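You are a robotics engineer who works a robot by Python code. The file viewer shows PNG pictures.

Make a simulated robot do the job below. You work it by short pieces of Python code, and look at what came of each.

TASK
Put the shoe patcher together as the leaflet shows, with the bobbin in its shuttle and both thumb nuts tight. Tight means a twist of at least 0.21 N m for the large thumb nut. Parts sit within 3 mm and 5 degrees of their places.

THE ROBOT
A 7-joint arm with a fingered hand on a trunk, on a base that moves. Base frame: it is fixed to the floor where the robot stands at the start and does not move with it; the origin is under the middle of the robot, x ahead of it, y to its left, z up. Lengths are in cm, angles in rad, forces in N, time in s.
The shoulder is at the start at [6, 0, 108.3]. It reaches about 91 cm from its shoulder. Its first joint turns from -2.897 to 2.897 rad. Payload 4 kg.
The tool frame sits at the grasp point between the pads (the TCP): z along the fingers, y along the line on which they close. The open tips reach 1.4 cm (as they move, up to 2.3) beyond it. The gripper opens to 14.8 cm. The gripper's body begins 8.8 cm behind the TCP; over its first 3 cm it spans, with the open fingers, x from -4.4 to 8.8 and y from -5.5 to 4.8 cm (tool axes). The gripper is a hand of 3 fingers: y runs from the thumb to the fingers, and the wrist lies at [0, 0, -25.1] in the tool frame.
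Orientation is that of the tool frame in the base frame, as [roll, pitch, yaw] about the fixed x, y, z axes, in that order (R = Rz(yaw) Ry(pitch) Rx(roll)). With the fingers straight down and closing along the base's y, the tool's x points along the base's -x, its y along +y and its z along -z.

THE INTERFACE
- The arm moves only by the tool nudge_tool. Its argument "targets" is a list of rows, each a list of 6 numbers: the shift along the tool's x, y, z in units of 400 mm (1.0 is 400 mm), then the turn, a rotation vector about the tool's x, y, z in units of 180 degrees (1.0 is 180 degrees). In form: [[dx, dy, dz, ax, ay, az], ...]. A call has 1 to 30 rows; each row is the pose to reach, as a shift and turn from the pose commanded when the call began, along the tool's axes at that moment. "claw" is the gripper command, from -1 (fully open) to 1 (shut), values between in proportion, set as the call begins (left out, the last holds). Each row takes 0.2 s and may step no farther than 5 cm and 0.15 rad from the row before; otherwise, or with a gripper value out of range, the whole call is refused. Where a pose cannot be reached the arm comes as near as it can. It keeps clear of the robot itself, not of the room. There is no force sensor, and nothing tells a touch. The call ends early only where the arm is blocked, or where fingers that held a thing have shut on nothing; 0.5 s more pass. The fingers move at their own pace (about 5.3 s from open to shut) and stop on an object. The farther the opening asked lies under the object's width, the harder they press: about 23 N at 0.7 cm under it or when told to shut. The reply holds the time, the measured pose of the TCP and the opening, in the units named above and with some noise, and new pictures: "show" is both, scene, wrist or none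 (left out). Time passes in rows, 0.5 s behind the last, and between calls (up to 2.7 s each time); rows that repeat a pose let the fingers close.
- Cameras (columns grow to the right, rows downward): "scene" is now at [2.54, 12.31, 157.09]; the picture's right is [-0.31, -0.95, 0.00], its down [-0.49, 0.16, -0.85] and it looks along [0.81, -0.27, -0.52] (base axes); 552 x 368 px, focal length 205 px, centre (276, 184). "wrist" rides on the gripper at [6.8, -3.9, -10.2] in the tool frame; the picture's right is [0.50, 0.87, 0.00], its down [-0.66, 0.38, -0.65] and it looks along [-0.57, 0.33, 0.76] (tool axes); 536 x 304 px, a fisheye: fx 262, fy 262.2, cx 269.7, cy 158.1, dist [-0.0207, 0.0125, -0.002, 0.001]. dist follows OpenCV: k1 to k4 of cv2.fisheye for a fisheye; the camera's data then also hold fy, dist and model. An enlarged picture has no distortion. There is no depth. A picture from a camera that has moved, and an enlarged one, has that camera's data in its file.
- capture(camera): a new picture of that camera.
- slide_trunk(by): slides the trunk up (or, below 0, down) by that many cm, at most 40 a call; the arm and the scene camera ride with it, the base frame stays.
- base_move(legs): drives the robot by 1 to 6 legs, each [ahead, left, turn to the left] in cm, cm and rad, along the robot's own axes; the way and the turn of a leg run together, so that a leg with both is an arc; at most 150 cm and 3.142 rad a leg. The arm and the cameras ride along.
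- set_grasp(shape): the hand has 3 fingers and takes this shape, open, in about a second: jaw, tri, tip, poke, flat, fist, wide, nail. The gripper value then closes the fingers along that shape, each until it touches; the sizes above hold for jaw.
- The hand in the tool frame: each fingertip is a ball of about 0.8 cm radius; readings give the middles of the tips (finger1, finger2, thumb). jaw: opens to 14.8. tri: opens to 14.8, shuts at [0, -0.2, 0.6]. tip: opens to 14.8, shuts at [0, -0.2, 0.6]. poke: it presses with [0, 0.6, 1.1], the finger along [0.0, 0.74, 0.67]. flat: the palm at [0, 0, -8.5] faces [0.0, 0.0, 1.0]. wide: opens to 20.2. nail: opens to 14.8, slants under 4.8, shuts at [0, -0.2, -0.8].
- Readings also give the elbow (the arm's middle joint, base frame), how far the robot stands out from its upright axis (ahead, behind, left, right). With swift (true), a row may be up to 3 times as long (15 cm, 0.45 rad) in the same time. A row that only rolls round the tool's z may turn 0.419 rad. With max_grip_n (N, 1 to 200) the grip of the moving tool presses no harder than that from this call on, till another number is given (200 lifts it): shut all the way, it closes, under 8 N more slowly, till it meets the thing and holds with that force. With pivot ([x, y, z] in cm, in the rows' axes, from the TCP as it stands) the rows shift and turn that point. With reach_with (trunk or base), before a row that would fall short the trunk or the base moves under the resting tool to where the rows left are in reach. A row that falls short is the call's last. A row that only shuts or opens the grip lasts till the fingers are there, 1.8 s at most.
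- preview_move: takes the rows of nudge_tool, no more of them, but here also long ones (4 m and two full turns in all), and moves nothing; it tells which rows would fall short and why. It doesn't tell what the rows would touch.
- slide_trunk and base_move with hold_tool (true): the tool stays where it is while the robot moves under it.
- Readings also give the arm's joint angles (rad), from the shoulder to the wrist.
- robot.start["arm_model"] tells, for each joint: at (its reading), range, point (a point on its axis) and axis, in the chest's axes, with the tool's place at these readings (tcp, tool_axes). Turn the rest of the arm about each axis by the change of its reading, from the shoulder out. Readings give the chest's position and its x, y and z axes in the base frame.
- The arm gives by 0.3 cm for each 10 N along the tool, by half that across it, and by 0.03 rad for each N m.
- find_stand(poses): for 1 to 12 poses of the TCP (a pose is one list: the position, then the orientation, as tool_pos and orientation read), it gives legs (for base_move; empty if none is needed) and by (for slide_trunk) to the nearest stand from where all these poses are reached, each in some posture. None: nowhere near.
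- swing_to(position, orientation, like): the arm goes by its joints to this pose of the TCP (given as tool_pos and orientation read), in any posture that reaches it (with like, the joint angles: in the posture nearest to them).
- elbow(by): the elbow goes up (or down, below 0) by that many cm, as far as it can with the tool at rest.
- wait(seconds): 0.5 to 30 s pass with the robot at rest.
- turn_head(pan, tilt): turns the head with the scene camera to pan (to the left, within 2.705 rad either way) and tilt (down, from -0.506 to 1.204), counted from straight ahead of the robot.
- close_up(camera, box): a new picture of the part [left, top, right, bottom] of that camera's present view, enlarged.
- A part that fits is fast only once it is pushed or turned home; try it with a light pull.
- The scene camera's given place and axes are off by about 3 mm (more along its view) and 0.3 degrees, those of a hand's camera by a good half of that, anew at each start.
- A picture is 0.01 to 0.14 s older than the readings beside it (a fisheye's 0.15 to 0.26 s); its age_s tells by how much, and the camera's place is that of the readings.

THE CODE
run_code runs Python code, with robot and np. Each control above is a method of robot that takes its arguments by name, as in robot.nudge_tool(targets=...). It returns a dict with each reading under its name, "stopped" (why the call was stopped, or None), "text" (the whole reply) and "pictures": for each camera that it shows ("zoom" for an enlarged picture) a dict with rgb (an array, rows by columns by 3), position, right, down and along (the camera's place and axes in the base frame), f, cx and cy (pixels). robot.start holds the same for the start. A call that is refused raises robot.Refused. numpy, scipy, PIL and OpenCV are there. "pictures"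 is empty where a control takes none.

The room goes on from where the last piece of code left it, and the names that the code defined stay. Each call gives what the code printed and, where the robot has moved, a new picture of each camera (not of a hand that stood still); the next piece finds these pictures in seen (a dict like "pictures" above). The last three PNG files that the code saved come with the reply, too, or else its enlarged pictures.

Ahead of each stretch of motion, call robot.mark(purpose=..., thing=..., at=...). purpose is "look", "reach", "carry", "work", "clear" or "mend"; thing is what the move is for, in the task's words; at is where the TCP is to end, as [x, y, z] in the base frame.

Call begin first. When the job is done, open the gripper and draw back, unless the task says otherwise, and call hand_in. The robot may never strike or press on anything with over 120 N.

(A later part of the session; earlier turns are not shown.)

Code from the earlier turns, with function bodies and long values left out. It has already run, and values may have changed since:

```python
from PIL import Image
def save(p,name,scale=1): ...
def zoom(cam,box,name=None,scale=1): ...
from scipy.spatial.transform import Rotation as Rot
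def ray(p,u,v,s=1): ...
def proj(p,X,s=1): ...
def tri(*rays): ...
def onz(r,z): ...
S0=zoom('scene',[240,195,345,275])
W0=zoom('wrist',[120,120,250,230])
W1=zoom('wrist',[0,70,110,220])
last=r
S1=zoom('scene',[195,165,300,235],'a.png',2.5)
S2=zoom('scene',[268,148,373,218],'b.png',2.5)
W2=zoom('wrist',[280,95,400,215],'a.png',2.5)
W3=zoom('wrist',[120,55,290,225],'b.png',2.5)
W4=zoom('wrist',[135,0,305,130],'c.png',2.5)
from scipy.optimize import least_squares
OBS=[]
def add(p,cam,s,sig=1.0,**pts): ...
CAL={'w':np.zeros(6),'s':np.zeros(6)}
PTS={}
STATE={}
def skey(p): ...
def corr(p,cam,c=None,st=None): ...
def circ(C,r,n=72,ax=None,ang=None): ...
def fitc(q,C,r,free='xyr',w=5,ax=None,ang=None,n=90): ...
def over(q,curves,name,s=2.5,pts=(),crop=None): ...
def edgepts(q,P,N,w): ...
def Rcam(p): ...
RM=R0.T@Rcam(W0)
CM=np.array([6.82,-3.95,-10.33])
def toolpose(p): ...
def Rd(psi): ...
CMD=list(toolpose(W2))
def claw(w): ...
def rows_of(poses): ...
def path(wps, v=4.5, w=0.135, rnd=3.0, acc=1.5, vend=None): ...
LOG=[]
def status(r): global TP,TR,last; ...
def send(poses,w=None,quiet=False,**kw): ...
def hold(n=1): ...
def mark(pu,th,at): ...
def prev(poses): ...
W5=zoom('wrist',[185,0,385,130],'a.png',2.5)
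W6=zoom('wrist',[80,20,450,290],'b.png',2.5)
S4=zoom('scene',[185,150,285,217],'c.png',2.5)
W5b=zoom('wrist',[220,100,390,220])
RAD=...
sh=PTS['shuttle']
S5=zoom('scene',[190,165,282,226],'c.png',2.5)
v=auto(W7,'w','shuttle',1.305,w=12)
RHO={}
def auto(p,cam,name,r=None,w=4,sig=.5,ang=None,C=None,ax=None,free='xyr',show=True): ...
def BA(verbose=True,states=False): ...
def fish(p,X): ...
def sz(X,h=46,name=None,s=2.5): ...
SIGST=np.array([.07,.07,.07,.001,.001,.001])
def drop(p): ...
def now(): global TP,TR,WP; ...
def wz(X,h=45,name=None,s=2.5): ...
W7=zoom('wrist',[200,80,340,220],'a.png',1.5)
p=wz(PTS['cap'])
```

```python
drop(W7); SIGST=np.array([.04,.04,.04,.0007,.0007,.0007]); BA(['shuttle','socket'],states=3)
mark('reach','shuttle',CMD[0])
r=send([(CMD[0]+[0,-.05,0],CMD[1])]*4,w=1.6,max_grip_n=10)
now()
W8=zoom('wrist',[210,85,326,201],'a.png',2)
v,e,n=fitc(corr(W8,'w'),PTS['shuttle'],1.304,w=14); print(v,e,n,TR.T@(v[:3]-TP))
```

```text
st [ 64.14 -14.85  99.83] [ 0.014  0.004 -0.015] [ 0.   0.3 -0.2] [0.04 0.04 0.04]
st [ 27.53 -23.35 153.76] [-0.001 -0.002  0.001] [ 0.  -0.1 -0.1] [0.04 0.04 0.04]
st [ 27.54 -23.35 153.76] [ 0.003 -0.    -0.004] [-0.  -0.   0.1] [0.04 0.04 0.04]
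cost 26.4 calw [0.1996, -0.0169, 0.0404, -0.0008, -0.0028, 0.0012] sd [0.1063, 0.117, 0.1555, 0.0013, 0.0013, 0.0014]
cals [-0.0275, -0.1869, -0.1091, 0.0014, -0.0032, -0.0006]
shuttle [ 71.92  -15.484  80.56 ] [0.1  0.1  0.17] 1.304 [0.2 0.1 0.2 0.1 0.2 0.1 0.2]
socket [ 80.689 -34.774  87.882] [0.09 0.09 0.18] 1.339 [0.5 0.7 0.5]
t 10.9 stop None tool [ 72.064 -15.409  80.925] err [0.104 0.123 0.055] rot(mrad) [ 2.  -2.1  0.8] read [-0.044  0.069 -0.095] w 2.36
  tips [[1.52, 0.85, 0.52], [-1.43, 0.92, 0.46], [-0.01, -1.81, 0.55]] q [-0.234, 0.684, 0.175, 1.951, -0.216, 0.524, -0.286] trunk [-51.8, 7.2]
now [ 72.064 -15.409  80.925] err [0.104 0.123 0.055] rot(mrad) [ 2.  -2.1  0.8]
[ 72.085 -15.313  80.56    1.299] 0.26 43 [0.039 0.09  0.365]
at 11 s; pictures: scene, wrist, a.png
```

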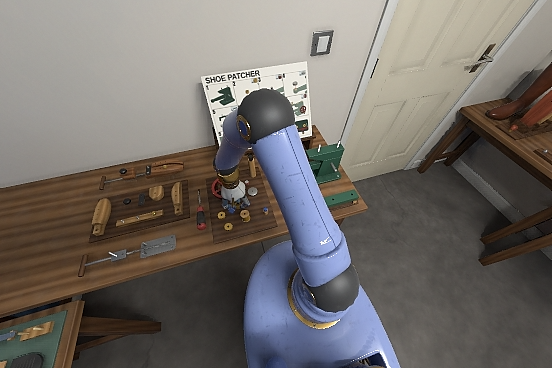

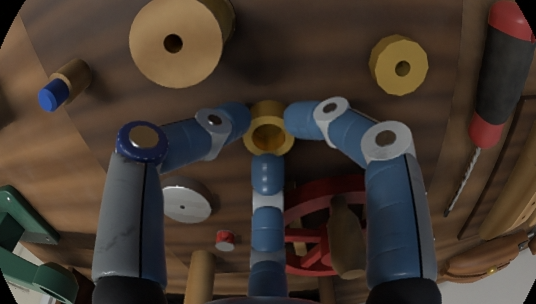

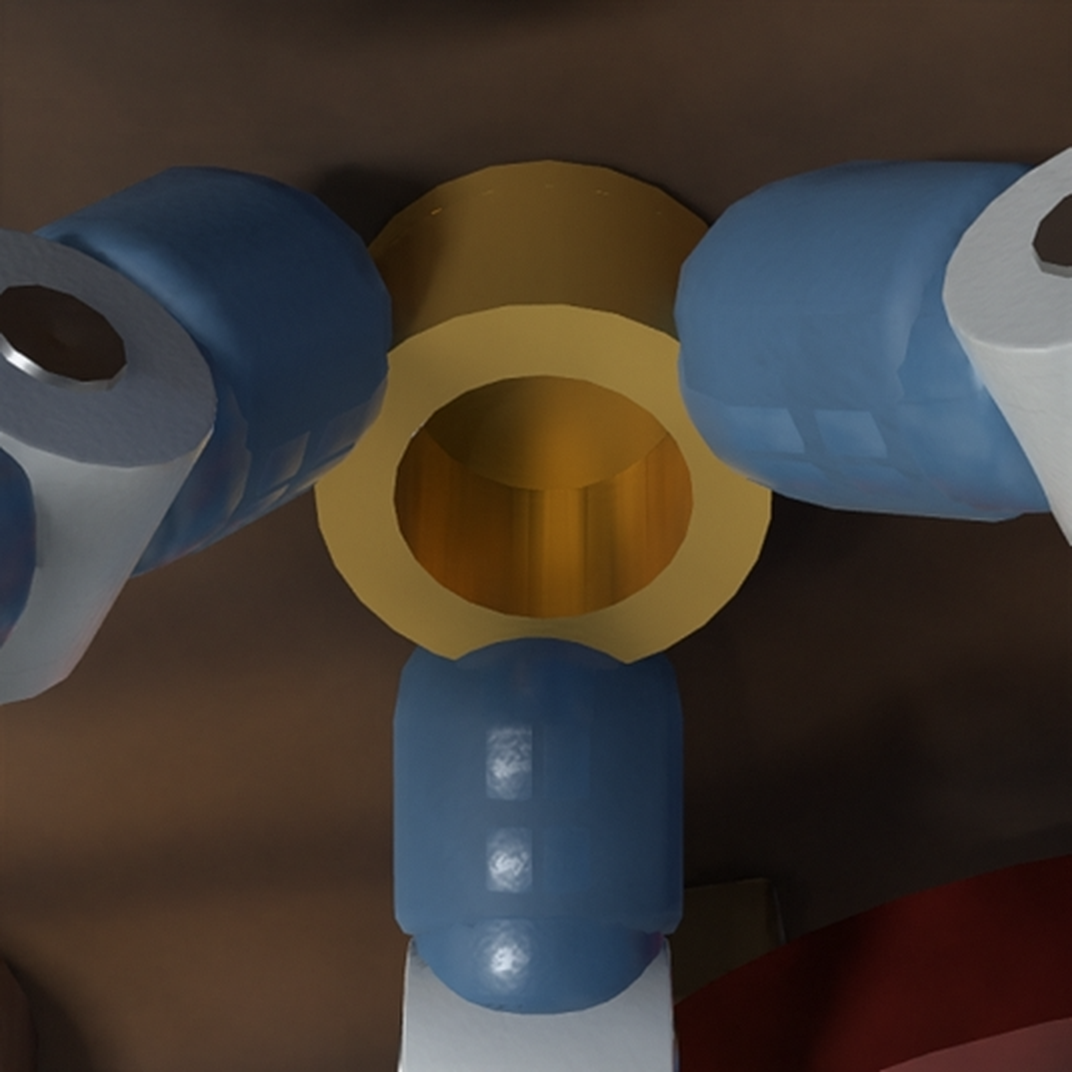

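```python
for n in 'spool nutB cap bobbin'.split(): auto(wz(PTS[n]),'w',n,w=14)
BA(['shuttle','socket','nutB'],states=2)
q=corr(W8,'w')
v,e,n=fitc(q,PTS['shuttle']+[.1,.1,0],.847,'xyz',w=14); print(v,e,n,TR.T@(v[:3]-TP))
v2,e,n=fitc(q,v[:3]-[0,0,1.6],1.304,'xy',w=6,ang=(125,225)); print(v2,e,n)
v3,e,n=fitc(q,v[:3],1.304,'xy',w=6,ang=(145,205)); print(v3,e,n)
tips=[TP+TR@np.array(t) for t in last['fingertips']]
over(q,[circ(v[:3],.847),circ(v[:3],1.304),circ(v[:3]-[0,0,1.6],1.304)]+[circ(t,.8,ax=t-q['position']) for t in tips],'a.png',2)
S6=sz(v[:3],name='b.png',h=30,s=2)
```

```text
spool [ 66.113 -17.965  82.852   0.354] 0.07 90 
nutB [68.704 -8.517 80.157  0.432] 0.1 90 
cap [ 78.07  -22.138  79.883   2.114] 0.32 70 REJECT
bobbin [ 83.424 -20.111  80.17    0.808] 0.09 90 
st [ 27.54 -23.35 153.76] [ 0.004 -0.001 -0.003] [-0.1 -0.1  0.1] [0.04 0.04 0.04]
st [ 64.19 -14.76  91.24] [-0.029 -0.018 -0.016] [ 0.5  0.7 -1.2] [0.03 0.03 0.03]
cost 34.0 calw [0.1425, 0.0039, 0.0507, -0.0005, -0.003, 0.0011] sd [0.1018, 0.1152, 0.1527, 0.0011, 0.0012, 0.0014]
cals [-0.0003, -0.2131, -0.0775, 0.0016, -0.0031, -0.0011]
nutB [68.682 -8.605 80.162] [0.1  0.1  0.17] 0.429 [0.1 0.5 0.4 0.6 0.4 0.4 0.4 0.5]
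shuttle [ 71.962 -15.533  80.574] [0.09 0.1  0.17] 1.304 [0.2 0.1 0.2 0.1 0.1 0.1 0.2]
socket [ 80.731 -34.814  87.906] [0.08 0.08 0.18] 1.338 [0.5 0.7 0.4]
[ 71.989 -15.381  80.659   0.847] 0.28 90 [ 0.079 -0.021  0.266]
[ 72.022 -15.369  79.059   1.304] 0.2 88
[ 71.995 -15.391  80.659   1.304] 0.15 90
at 11 s; pictures: a.png, b.png
```

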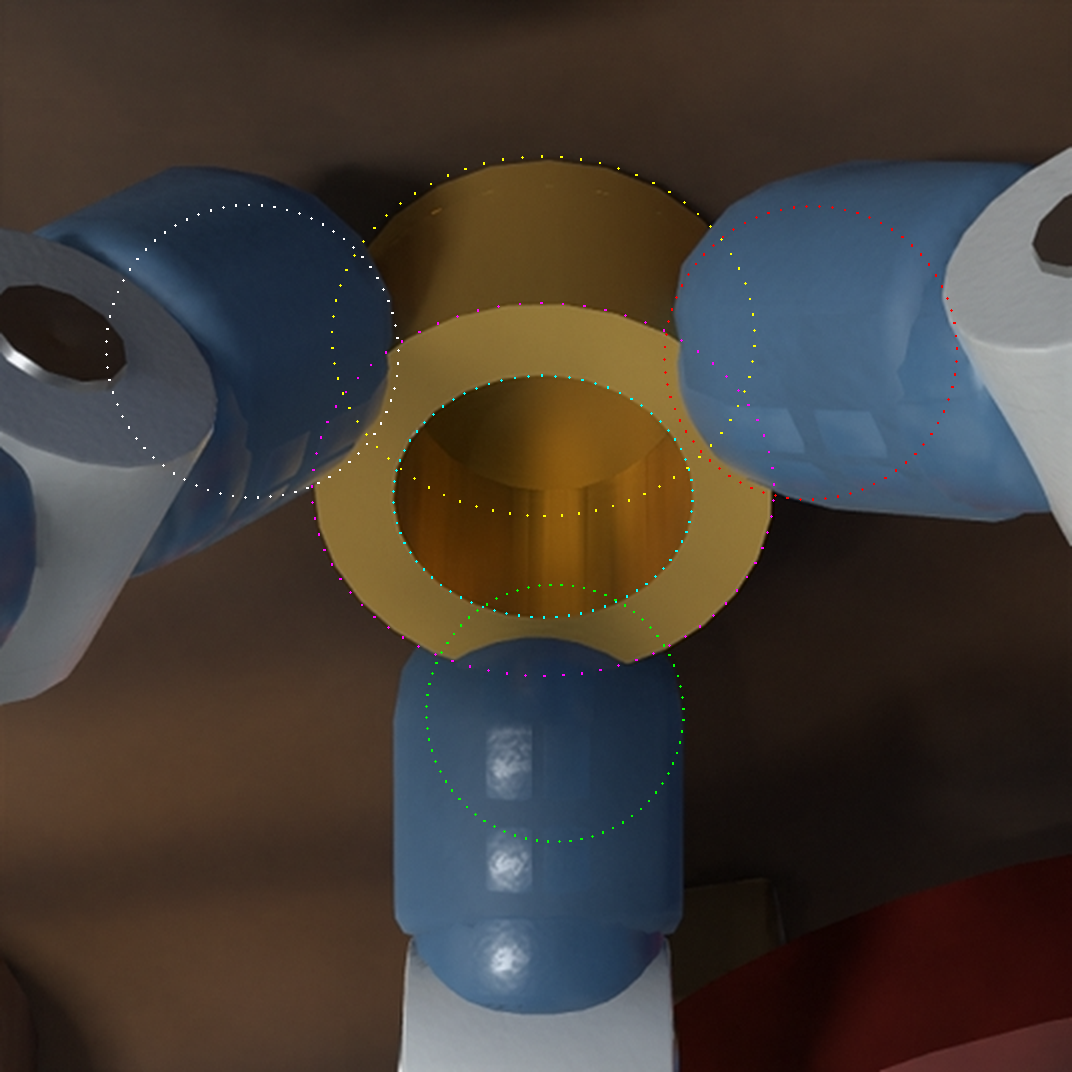

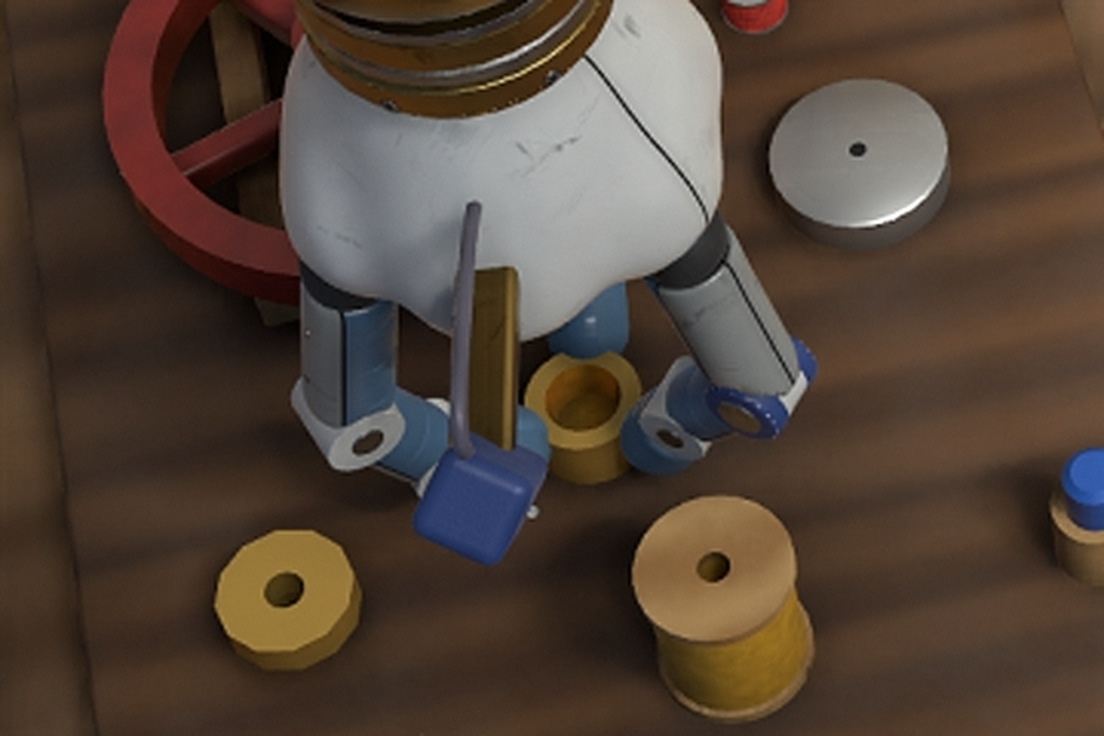

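```python
def ease(ps):
    # let the last step die away, so that the picture at the end is sharp and true
    (p0,r0)=ps[-2] if len(ps)>1 else (CMD[0],CMD[1]); p1,r1=ps[-1]; rv=Rot.from_matrix(r1.T@r0).as_rotvec()
    return ps[:-1]+[(p1+(p0-p1)*f,r1@Rot.from_rotvec(rv*f).as_matrix()) for f in (.15,.02,0)]
so=PTS['socket']
mark('carry','shuttle',[so[0],so[1],89.3])
r=send(path([(CMD[0]+[0,0,3.5],None)],v=2,acc=1.0))
if abs(r['width']-2.36)<0.2:
    r=send(ease(path([([CMD[0][0],CMD[0][1],91],None),([so[0],so[1],93.5],None),([so[0],so[1]-.1,92.0],None)],v=3,acc=1.2)))
now()
W9=zoom('wrist',[205,60,335,190],'a.png',2.5); S7=sz(so,name='b.png',s=2)
```

```text
t 12.0 stop None tool [ 71.967 -15.559  84.289] err [ 0.007 -0.027 -0.081] rot(mrad) [ 0.1  1.3 -1.8] read [0.013 0.069 0.031] w 2.36
  tips [[1.52, 0.85, 0.52], [-1.43, 0.92, 0.46], [-0.01, -1.81, 0.55]] q [-0.213, 0.602, 0.197, 1.955, -0.195, 0.602, -0.304] trunk [-51.8, 7.2]
t 14.9 stop None tool [ 80.786 -34.809  91.837] err [ 0.055  0.105 -0.163] rot(mrad) [ 2.4  1.4 -2.2] read [0.034 0.099 0.063] w 2.36
  tips [[1.52, 0.85, 0.52], [-1.43, 0.92, 0.46], [-0.01, -1.81, 0.55]] q [0.236, 0.534, 0.18, 1.763, -0.119, 0.857, -0.846] trunk [-51.8, 7.2]
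now [ 80.786 -34.809  91.837] err [ 0.055  0.105 -0.163] rot(mrad) [ 2.4  1.4 -2.2]
at 15 s; pictures: scene, wrist, a.png, b.png
```

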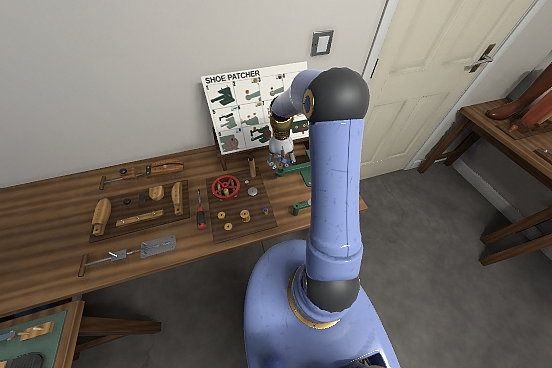

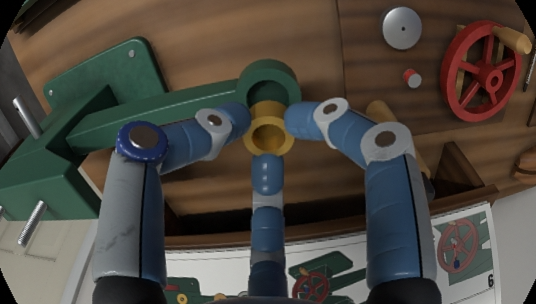

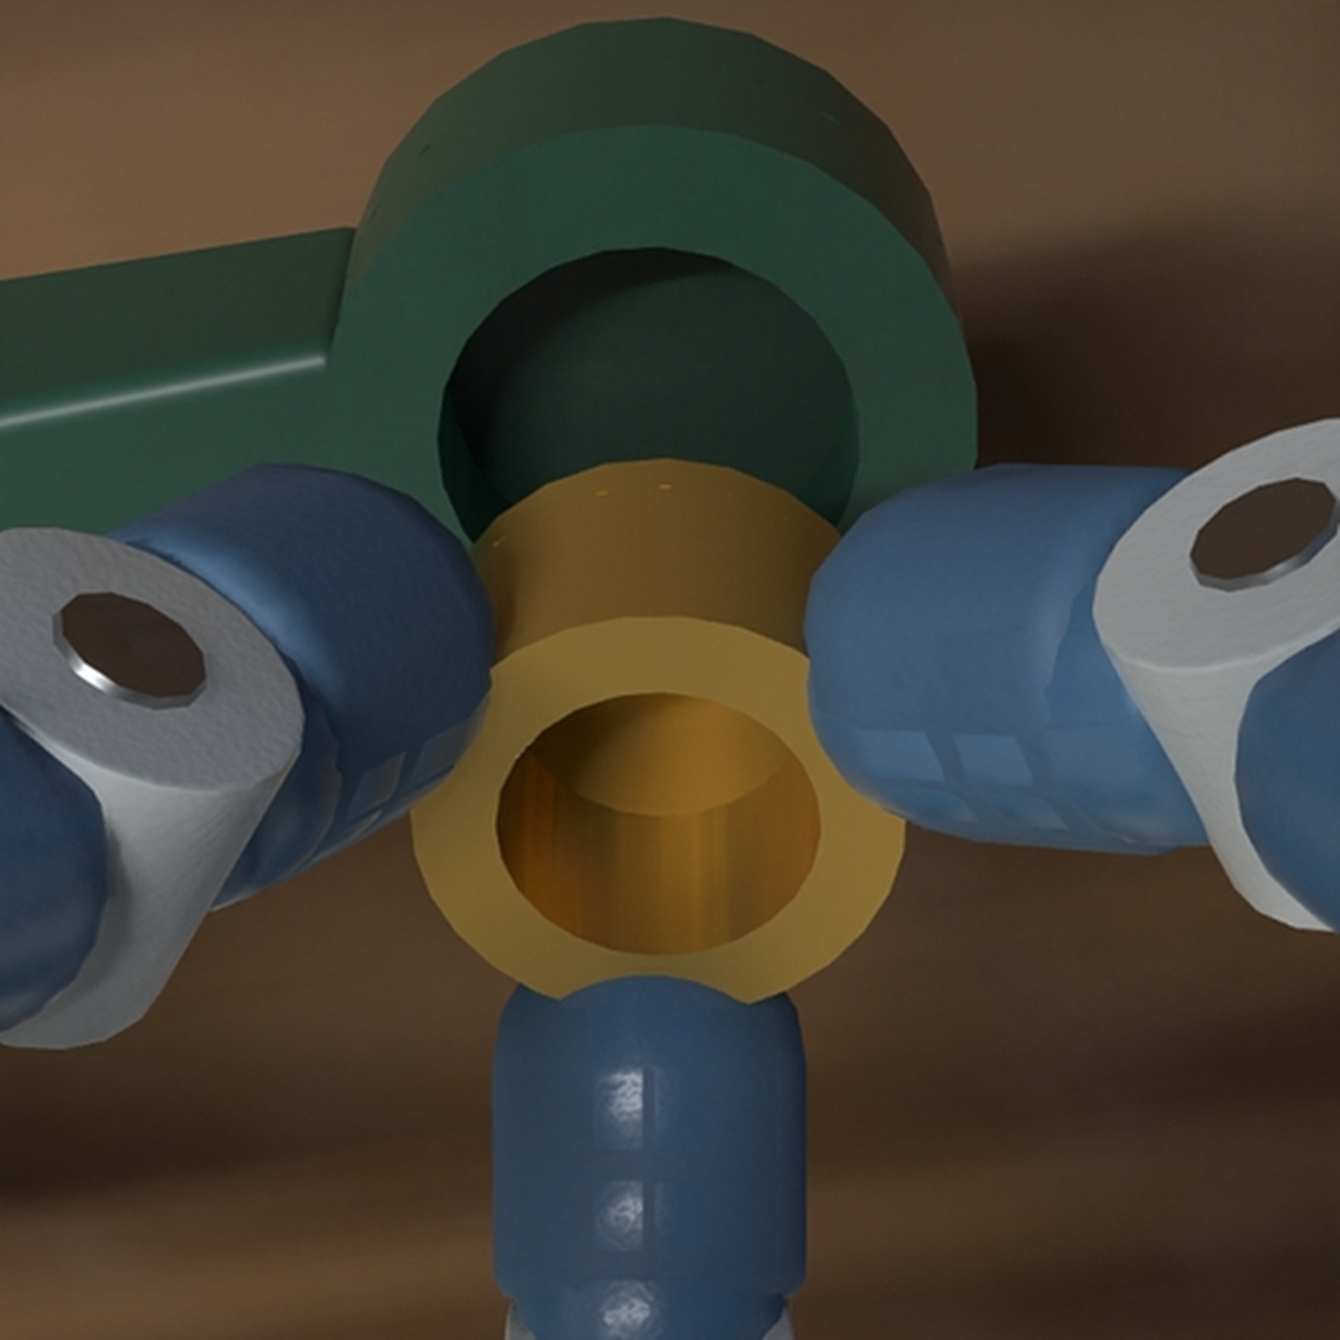

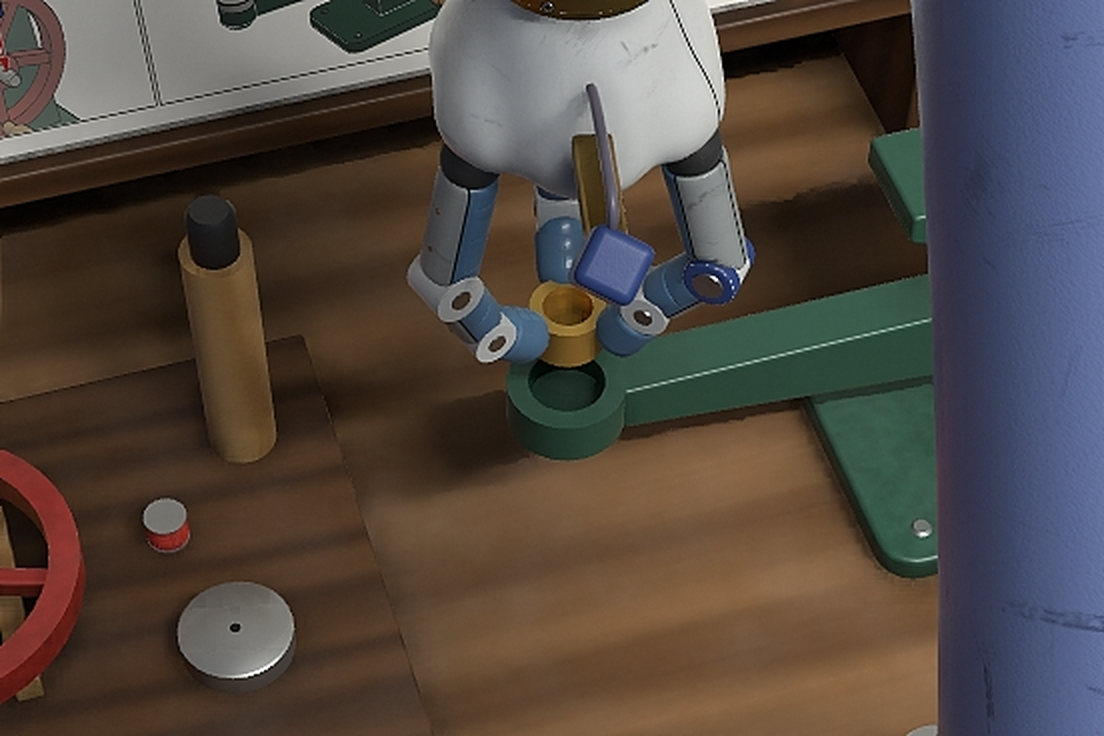

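```python
def ringpts(x,rings,n=60,base=np.eye(3)):
    Rm=Rot.from_rotvec(base@np.array([x[3],x[4],0])).as_matrix()@base
    return [x[:3]+circ([0,0,h],r,n,None,ang)@Rm.T for h,r,ang in rings]
def fitm(views,C,free='xyz',w=8,tilt=(0,0),base=np.eye(3),show=None,pr=True):
    # views: [(corrected picture,[(height,radius,arc)])]; a,b = tilts
    v=np.array([*C,*tilt],float); idx=['xyzab'.index(c) for c in free]
    for ww in (w,w*.7,w*.45,2.5,2):
        D=[]
        for q,rings in views:
            P=[proj(q,c) for c in ringpts(v,rings,base=base)]; T=np.concatenate([np.gradient(p,axis=0) for p in P]); P=np.concatenate(P)
            N=np.stack([T[:,1],-T[:,0]],1); N/=np.linalg.norm(N,axis=1)[:,None]
            E,ok=edgepts(q,P,N,max(ww if q['rgb'].shape[0]>400 else ww/3,2)); D.append((E,ok,N))
        def res(x):
            u=v.copy();u[idx]=x
            return np.concatenate([((proj(q,np.concatenate(ringpts(u,rings,base=base)))-E)*N).sum(1)[ok] for (q,rings),(E,ok,N) in zip(views,D)])
        s=least_squares(res,v[idx],loss='cauchy',f_scale=max(.5,ww/4)); v[idx]=s.x
    if pr: print('fit',v[:3],'tilt deg',np.degrees(v[3:]).round(1),'e',round(float(np.median(abs(s.fun))),2),'n',len(s.fun))
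    if show: over(views[0][0],ringpts(v,views[0][1],base=base),show,2)
    return v
for n in 'cap bobbin hub'.split(): auto(wz(PTS[n]),'w',n,w=10)
auto(W9,'w','socket',w=12,ang=(75,280))
for n in 'cap bobbin'.split(): auto(S7,'s',n,w=3)
auto(S7,'s','socket',w=3,ang=(40,300))
p=wz(PTS['scrFL'],60,'a.png',2); W9a=p
p=wz(PTS['studL'],45,'b.png',2); W9b=p
SIGST=np.array([.05,.05,.05,.001,.001,.001]); BA(['shuttle','socket','nutB'],states=3)
q=corr(W9,'w'); qs=corr(S7,'s')
SHR=[(0,.843,None),(0,1.304,(140,210)),(0,1.304,(25,80)),(0,1.304,(275,325)),(-1.6,1.304,(125,225))]
SOR=[(0,1.343,(75,280)),(0,2.106,(90,245))]
a=fitm([(q,SHR)],TP+TR@[.08,-.02,.27],'xyzab',w=10,show='c.png'); print(TR.T@(a[:3]-TP))
a=fitm([(q,SHR)],a[:3],'xyz')
a2=fitm([(q,SHR),(qs,[(0,.843,(20,260)),(-1.6,1.304,(120,220))])],a[:3],'xyzab')
b=fitm([(q,SOR)],PTS['socket'],'xyz'); b=fitm([(q,SOR)],PTS['socket'],'xy')
```

```text
cap [ 77.889 -22.351  79.9     2.066] 0.15 90 
bobbin [ 83.139 -20.381  80.195   0.792] 0.05 90 
hub [ 81.501 -11.411  82.692   0.621] 0.02 90 
socket [ 80.53  -34.796  87.906   1.32 ] 0.18 90 
cap [ 77.95  -22.193  79.9     2.101] 0.07 90 
bobbin [ 83.269 -20.184  80.195   0.807] 0.05 90 
socket [ 80.706 -34.815  87.906   1.341] 0.06 89 
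st [ 64.19 -14.76  91.24] [-0.047 -0.013 -0.055] [ 0.7  1.  -1.4] [0.04 0.03 0.04]
st [ 72.95 -34.14 102.18] [ 0.019 -0.008  0.228] [-0.  -0.1  1. ] [0.04 0.04 0.06]
st [ 27.53 -23.36 153.76] [ 0.002  0.    -0.001] [ 0.1 -0.1 -0.1] [0.05 0.04 0.05]
cost 40.9 calw [0.1065, -0.0062, 0.0892, 0.0007, -0.0023, 0.0016] sd [0.0983, 0.1193, 0.1644, 0.0013, 0.0013, 0.0014]
cals [0.0128, -0.2532, 0.0073, 0.0004, -0.003, -0.0009]
nutB [68.665 -8.624 80.084] [0.11 0.11 0.18] 0.429 [0.1 0.3 0.3 0.4 0.3 0.3 0.2 0.3]
shuttle [ 71.944 -15.553  80.488] [0.1  0.1  0.18] 1.304 [0.2 0.1 0.2 0.  0.1 0.1 0.2]
socket [ 80.694 -34.835  87.815] [0.09 0.09 0.19] 1.338 [0.8 0.4 1.  0.3 0.1]
fit [ 80.861 -34.789  91.681] tilt deg [ 0.6 -0.1] e 0.2 n 300
[-0.05   0.059  0.156]
fit [ 80.861 -34.783  91.681] tilt deg [0. 0.] e 0.24 n 300
fit [ 80.862 -34.789  91.678] tilt deg [ 0.6 -0.1] e 0.27 n 419
fit [ 80.726 -34.84   87.746] tilt deg [0. 0.] e 0.41 n 119
fit [ 80.702 -34.838  87.815] tilt deg [0. 0.] e 0.47 n 119
at 15 s; pictures: a.png, b.png, c.png
```

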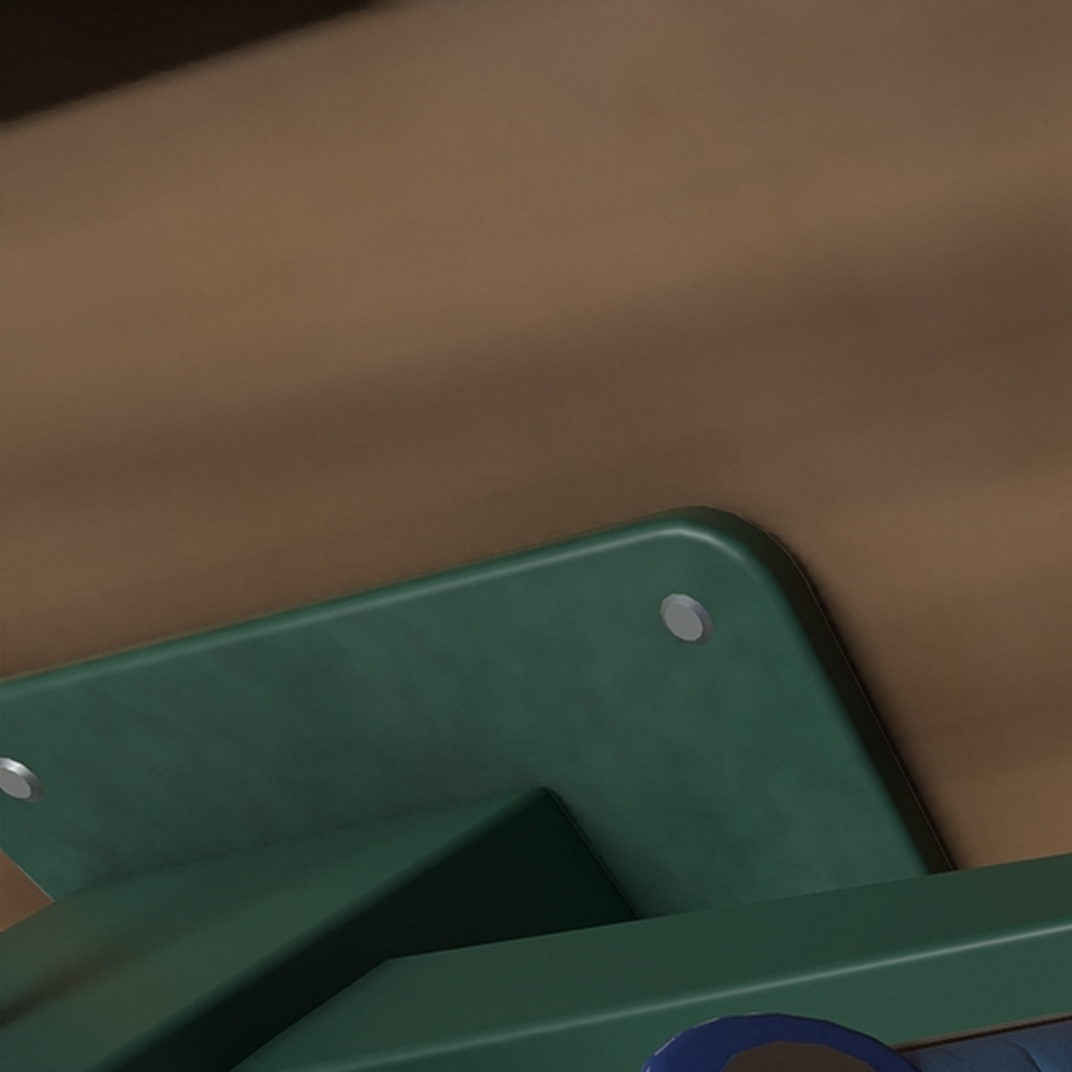

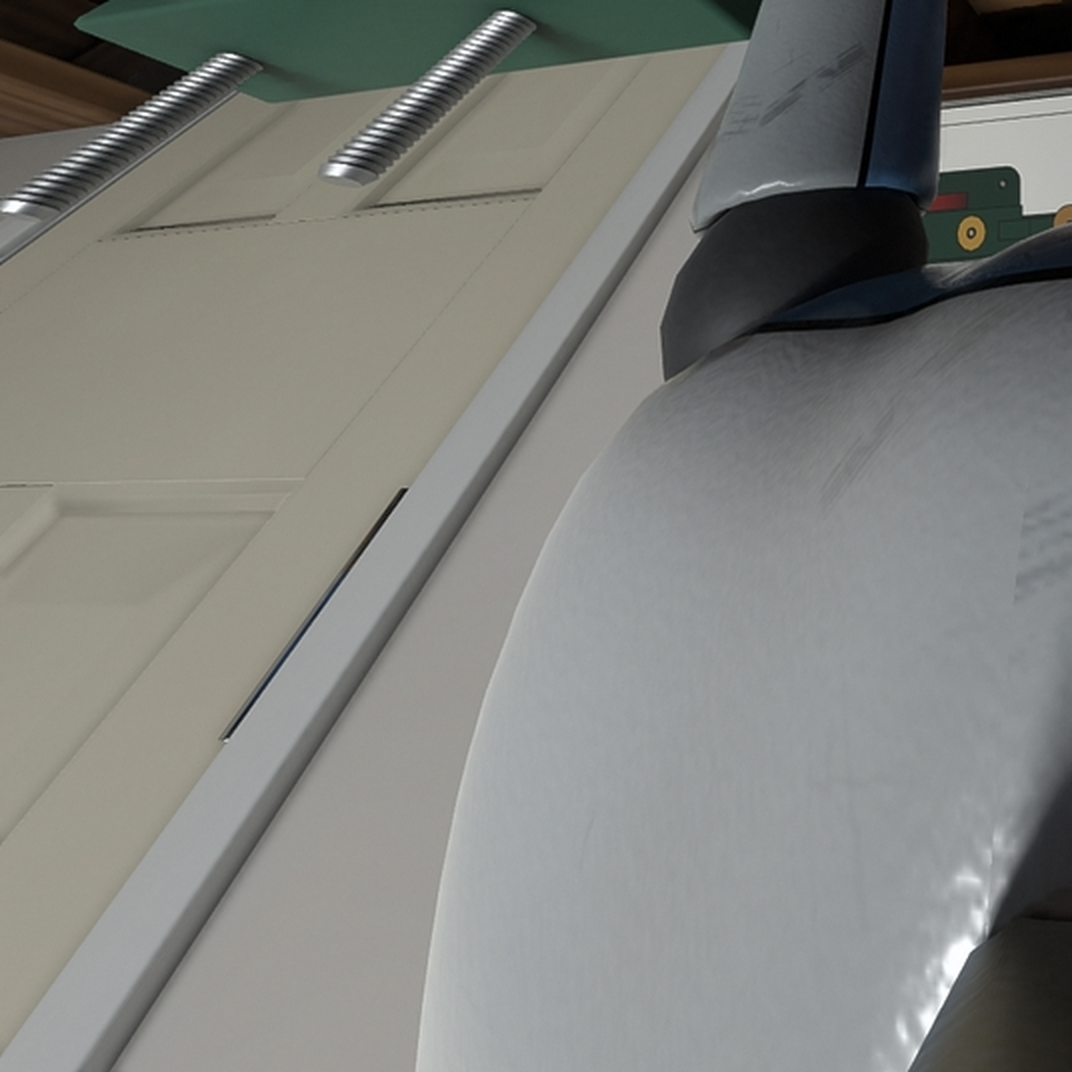

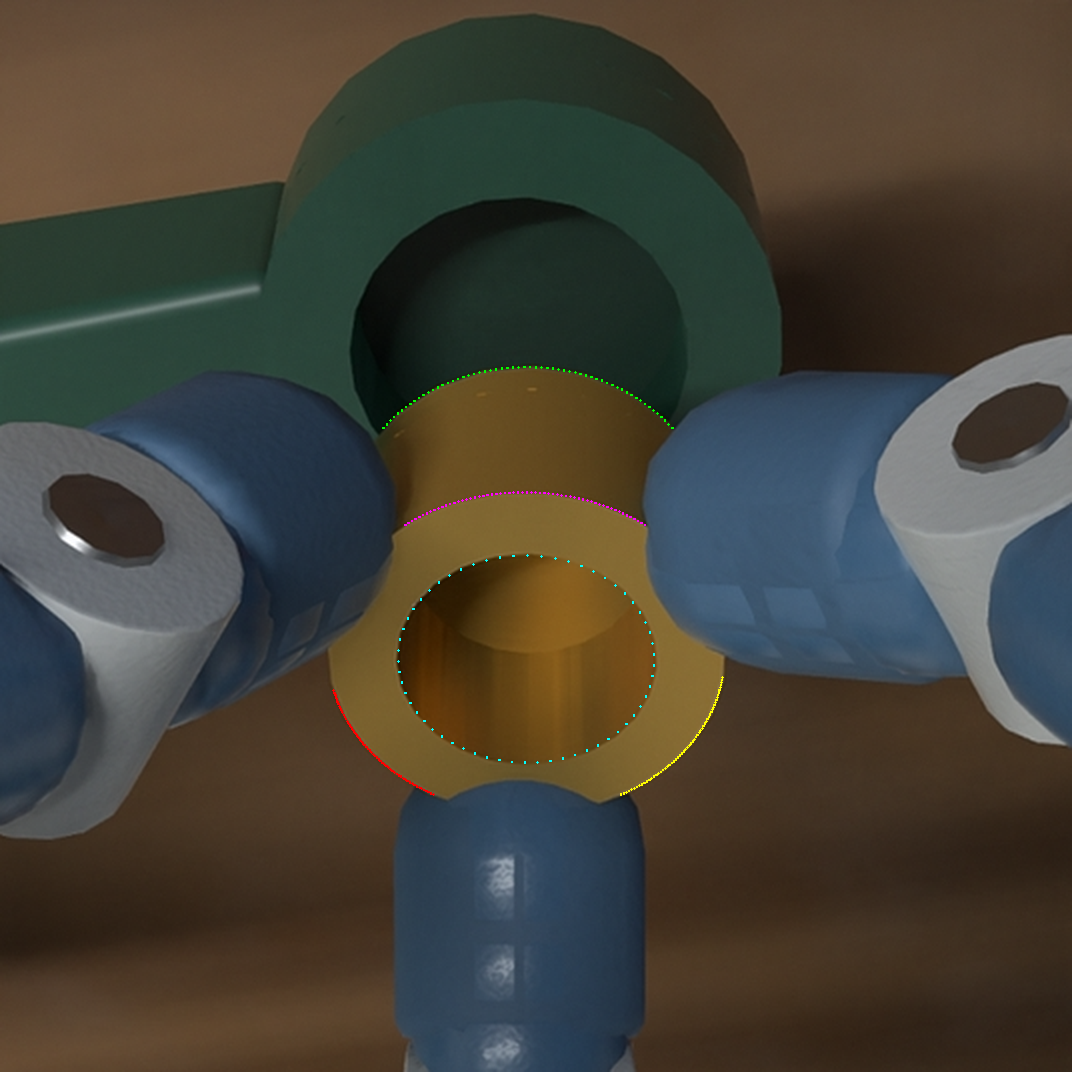

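```python
def cmdpose(p,P,R):
    q=dict(p); Rc=R@RM; q.update(position=P+R@CM+np.array([len(LOG)*1e-9,0,0]),right=Rc[:,0],down=Rc[:,1],along=Rc[:,2],cmd=True,key=skey(p)); return q
def skey(p): return p.get('key') or tuple(np.round(p['position'],3))
def refix(p):
    if p.get('cmd'): return p
    t=toolpose(p)[0]
    for L in LOG:
        if np.linalg.norm(L[2]-t)<1e-3: return cmdpose(p,L[0],L[1])
    return p
for i,o in enumerate(OBS):
    if o[2]=='w': OBS[i]=(o[0],refix(o[1]))+o[2:]
W5,W5b,W6,W8,W9,W9a,W9b=[refix(p) for p in (W5,W5b,W6,W8,W9,W9a,W9b)]
def zoom(cam,box,name=None,scale=1):
    p=robot.close_up(camera=cam,box=box)['pictures']['zoom']
    if name: save(p,name,scale)
    return cmdpose(p,*CMD) if cam=='wrist' else p
def now():
    global WP
    WP=cmdpose(robot.capture(camera='wrist')['pictures']['wrist'],*CMD)
import inspect
src=inspect.getsource(BA) if False else None
def setsig():
    global SIGST
    names=[k for k in dict.fromkeys(o[0] for o in OBS) if len({skey(o[1]) for o in OBS if o[0]==k})>1]
    d={}
    for o in OBS:
        if o[0] in names: d.setdefault(skey(o[1]),o)
    SIGST=np.array([[.04]*3+[.002]*3 if o[1].get('cmd') else [.1]*3+[.0015]*3 for o in d.values()])
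_BA=BA
def BA(*a,**k): setsig(); _BA(*a,**k)
add(W9a,'w',2,scrFL=(683,621),scrFR=(13,781)); add(W9b,'w',2,studL=(345,181))
BA(['socket','studL'],states=20)
def intool(X,p):
    q=corr(p,'w',c=np.zeros(6)); P,R=toolpose(q); return R.T@(X-P)
tg=CMD[0]+[-.15,-.06,-2.0]
r=send(ease(path([(tg,None)],v=1.0,acc=.6)))
now(); W10=zoom('wrist',[205,60,335,190]); q=corr(W10,'w')
a=fitm([(q,SHR)],CMD[0]+[.1,.1,-.3],'xyzab',w=12)
b=fitm([(q,[(0,1.343,(135,215)),(0,2.106,(125,225))])],PTS['socket'],'xy',w=6,show='a.png')
b=fitm([(q,[(0,1.343,(135,215)),(0,2.106,(125,225))])],b[:3],'xyz',w=4)
S7=sz(so,name='b.png',s=2,h=30)
```

```text
st [  2.54  12.31 157.09] [ 0.012  0.007 -0.003] [-0.6  0.   0.3] [0.08 0.08 0.09]
st [ 22.63 -17.27 122.77] [ 0.02  -0.088  0.023] [-0.4 -0.7  0.6] [0.07 0.08 0.08]
st [ 27.52 -23.36 153.76] [ 0.015 -0.008  0.029] [ 0.2  0.4 -0.1] [0.07 0.08 0.07]
st [ 52.53 -51.08 122.83] [-0.061  0.08  -0.008] [-0.2 -0.8  0.2] [0.08 0.09 0.06]
st [ 64.14 -14.85  99.83] [-0.027  0.011 -0.033] [-0.4  1.9 -1.2] [0.03 0.03 0.03]
st [ 27.53 -23.35 153.76] [-0.014 -0.007  0.004] [ 0.1 -0.2 -0.1] [0.08 0.08 0.08]
st [ 27.54 -23.35 153.76] [ 0.009 -0.001 -0.007] [-0.   0.   0.2] [0.08 0.08 0.08]
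st [ 64.19 -14.76  91.24] [ 0.002 -0.007 -0.003] [ 0.8 -0.3 -0.7] [0.03 0.03 0.03]
st [ 72.95 -34.14 102.18] [ 0.028 -0.001  0.03 ] [ 2.5  0.7 -0.9] [0.04 0.03 0.03]
st [ 27.53 -23.36 153.76] [ 0.001 -0.002 -0.006] [ 0.3 -0.1 -0.3] [0.08 0.08 0.08]
cost 37.5 calw [0.1004, -0.0591, 0.058, 0.0018, -0.0025, 0.0023] sd [0.1141, 0.1325, 0.1968, 0.0015, 0.0015, 0.0017]
cals [0.0483, -0.2519, 0.0678, -0.0007, -0.0021, -0.001]
studL [ 82.349 -50.805  97.999] [0.12 0.11 0.21] 0 [1.5 0.5 0.9]
socket [ 80.524 -34.918  87.833] [0.12 0.11 0.21] 1.335 [1.1 0.3 1.8 0.5 0.2]
t 16.3 stop None tool [ 80.59  -34.916  89.929] err [ 0.009  0.058 -0.071] rot(mrad) [ 0.6  0.1 -2. ] read [0.19  0.106 0.141] w 2.36
  tips [[1.52, 0.85, 0.52], [-1.43, 0.92, 0.46], [-0.01, -1.81, 0.55]] q [0.232, 0.564, 0.175, 1.784, -0.126, 0.805, -0.841] trunk [-51.8, 7.2]
fit [ 80.562 -34.957  89.597] tilt deg [ 0.5 -0.1] e 0.2 n 300
fit [ 80.531 -34.898  87.833] tilt deg [0. 0.] e 0.5 n 107
fit [ 80.681 -34.913  87.534] tilt deg [0. 0.] e 0.23 n 109
at 16 s; pictures: scene, wrist, a.png, b.png
```

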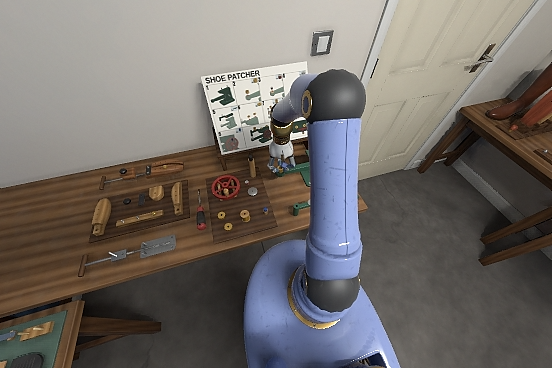

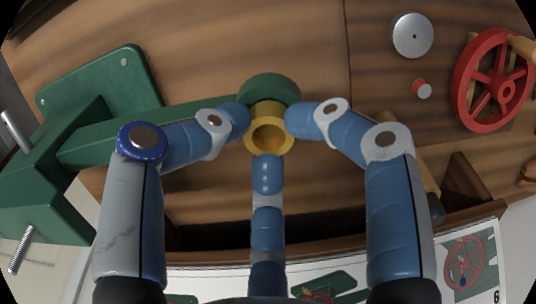

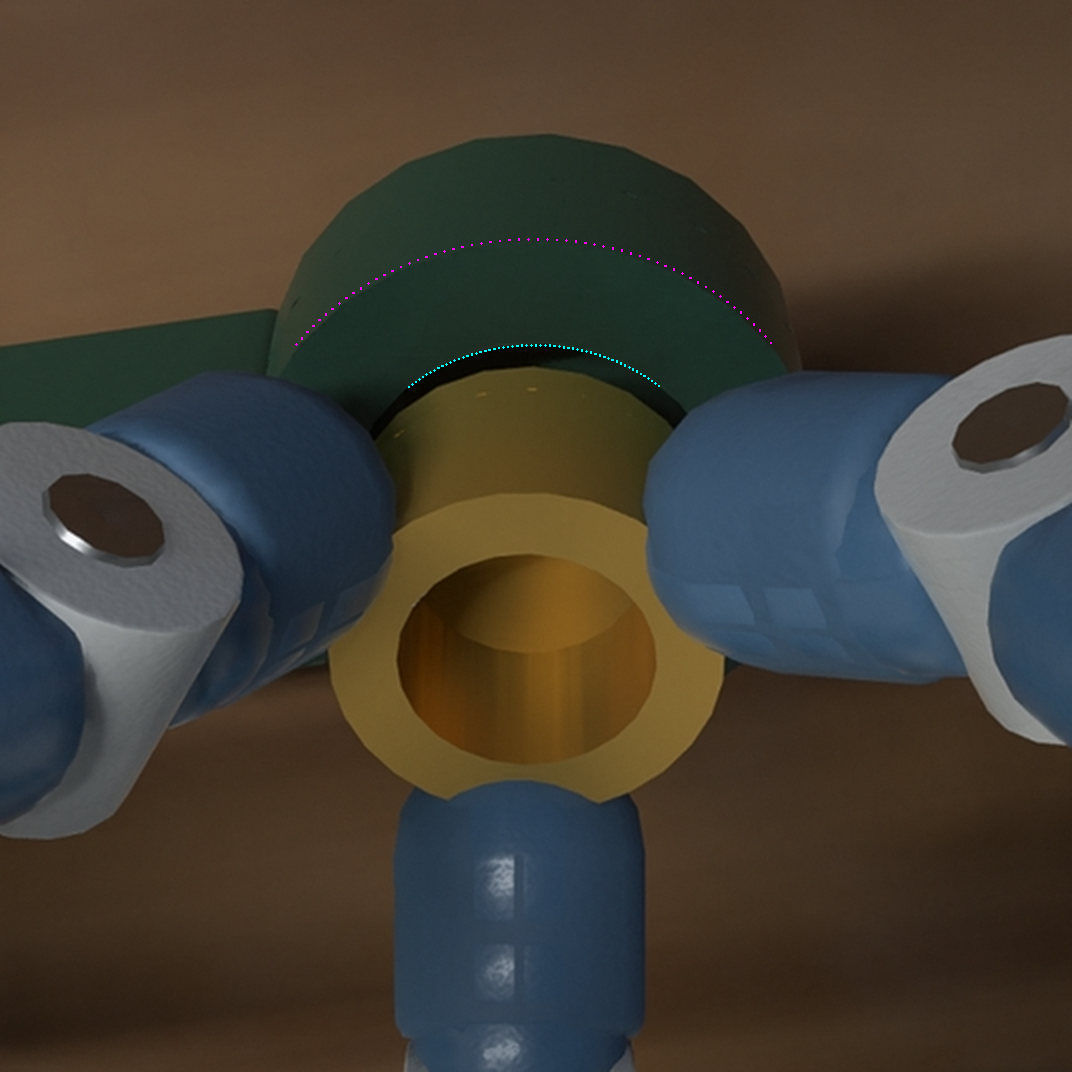

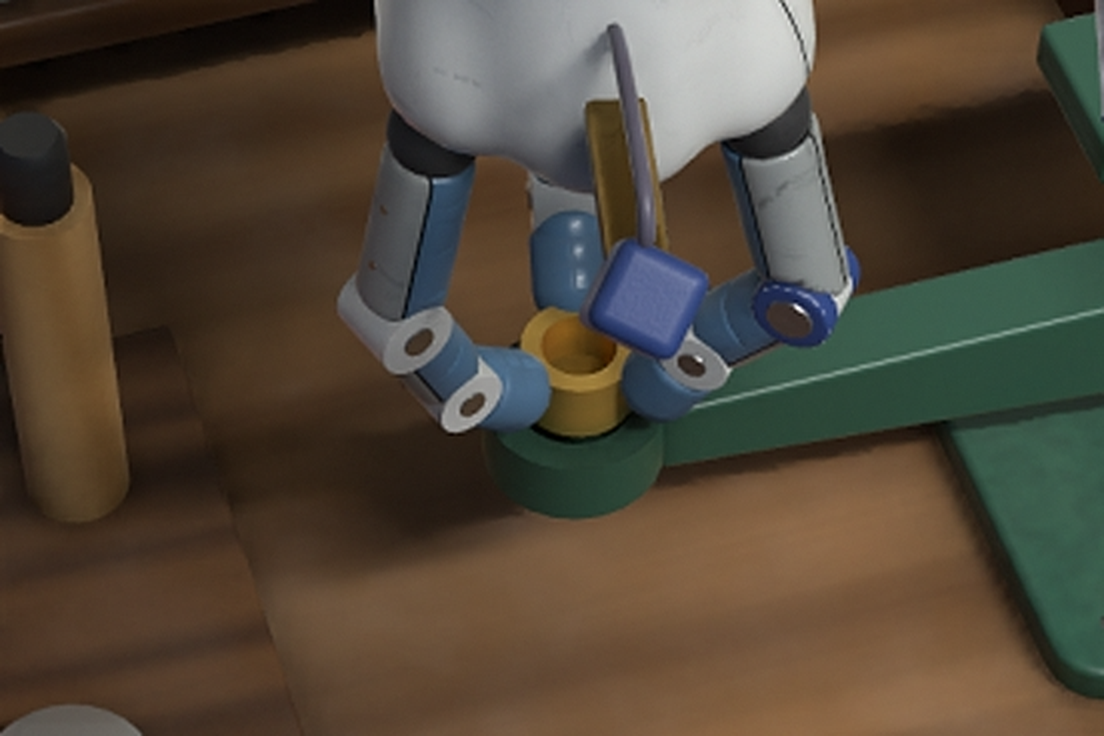

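```python
P=CMD[0]+[-.015,.04,0]; R=CMD[1]
r=send([(P+[0,0,-d],R) for d in (.03,.15,.35,.55,.7,.75,.75)])
now(); W11=zoom('wrist',[205,60,335,190]); q=corr(W11,'w')
a=fitm([(q,SHR[:4])],CMD[0]+[0,0,-.4],'xyzab',w=12); print(intool(a[:3],W11))
b=fitm([(q,[(0,2.1,(125,225))])],PTS['socket'],'xy',w=6,show='a.png')
S7=sz(so,name='b.png',s=2,h=30)
```

```text
t 17.8 stop None tool [ 80.459 -34.91   89.224] err [-0.107  0.024 -0.026] rot(mrad) [ 1.3 -0.7 -1. ] read [ 0.191  0.11  -0.044] w 2.38
  tips [[1.52, 0.85, 0.52], [-1.43, 0.92, 0.46], [-0.01, -1.81, 0.55]] q [0.23, 0.576, 0.171, 1.789, -0.129, 0.787, -0.838] trunk [-51.8, 7.2]
fit [ 80.559 -34.908  88.846] tilt deg [0.2 0. ] e 0.2 n 240
[0.021 0.017 0.404]
fit [ 80.543 -34.875  87.833] tilt deg [0. 0.] e 0.33 n 47
at 18 s; pictures: scene, wrist, a.png, b.png
```

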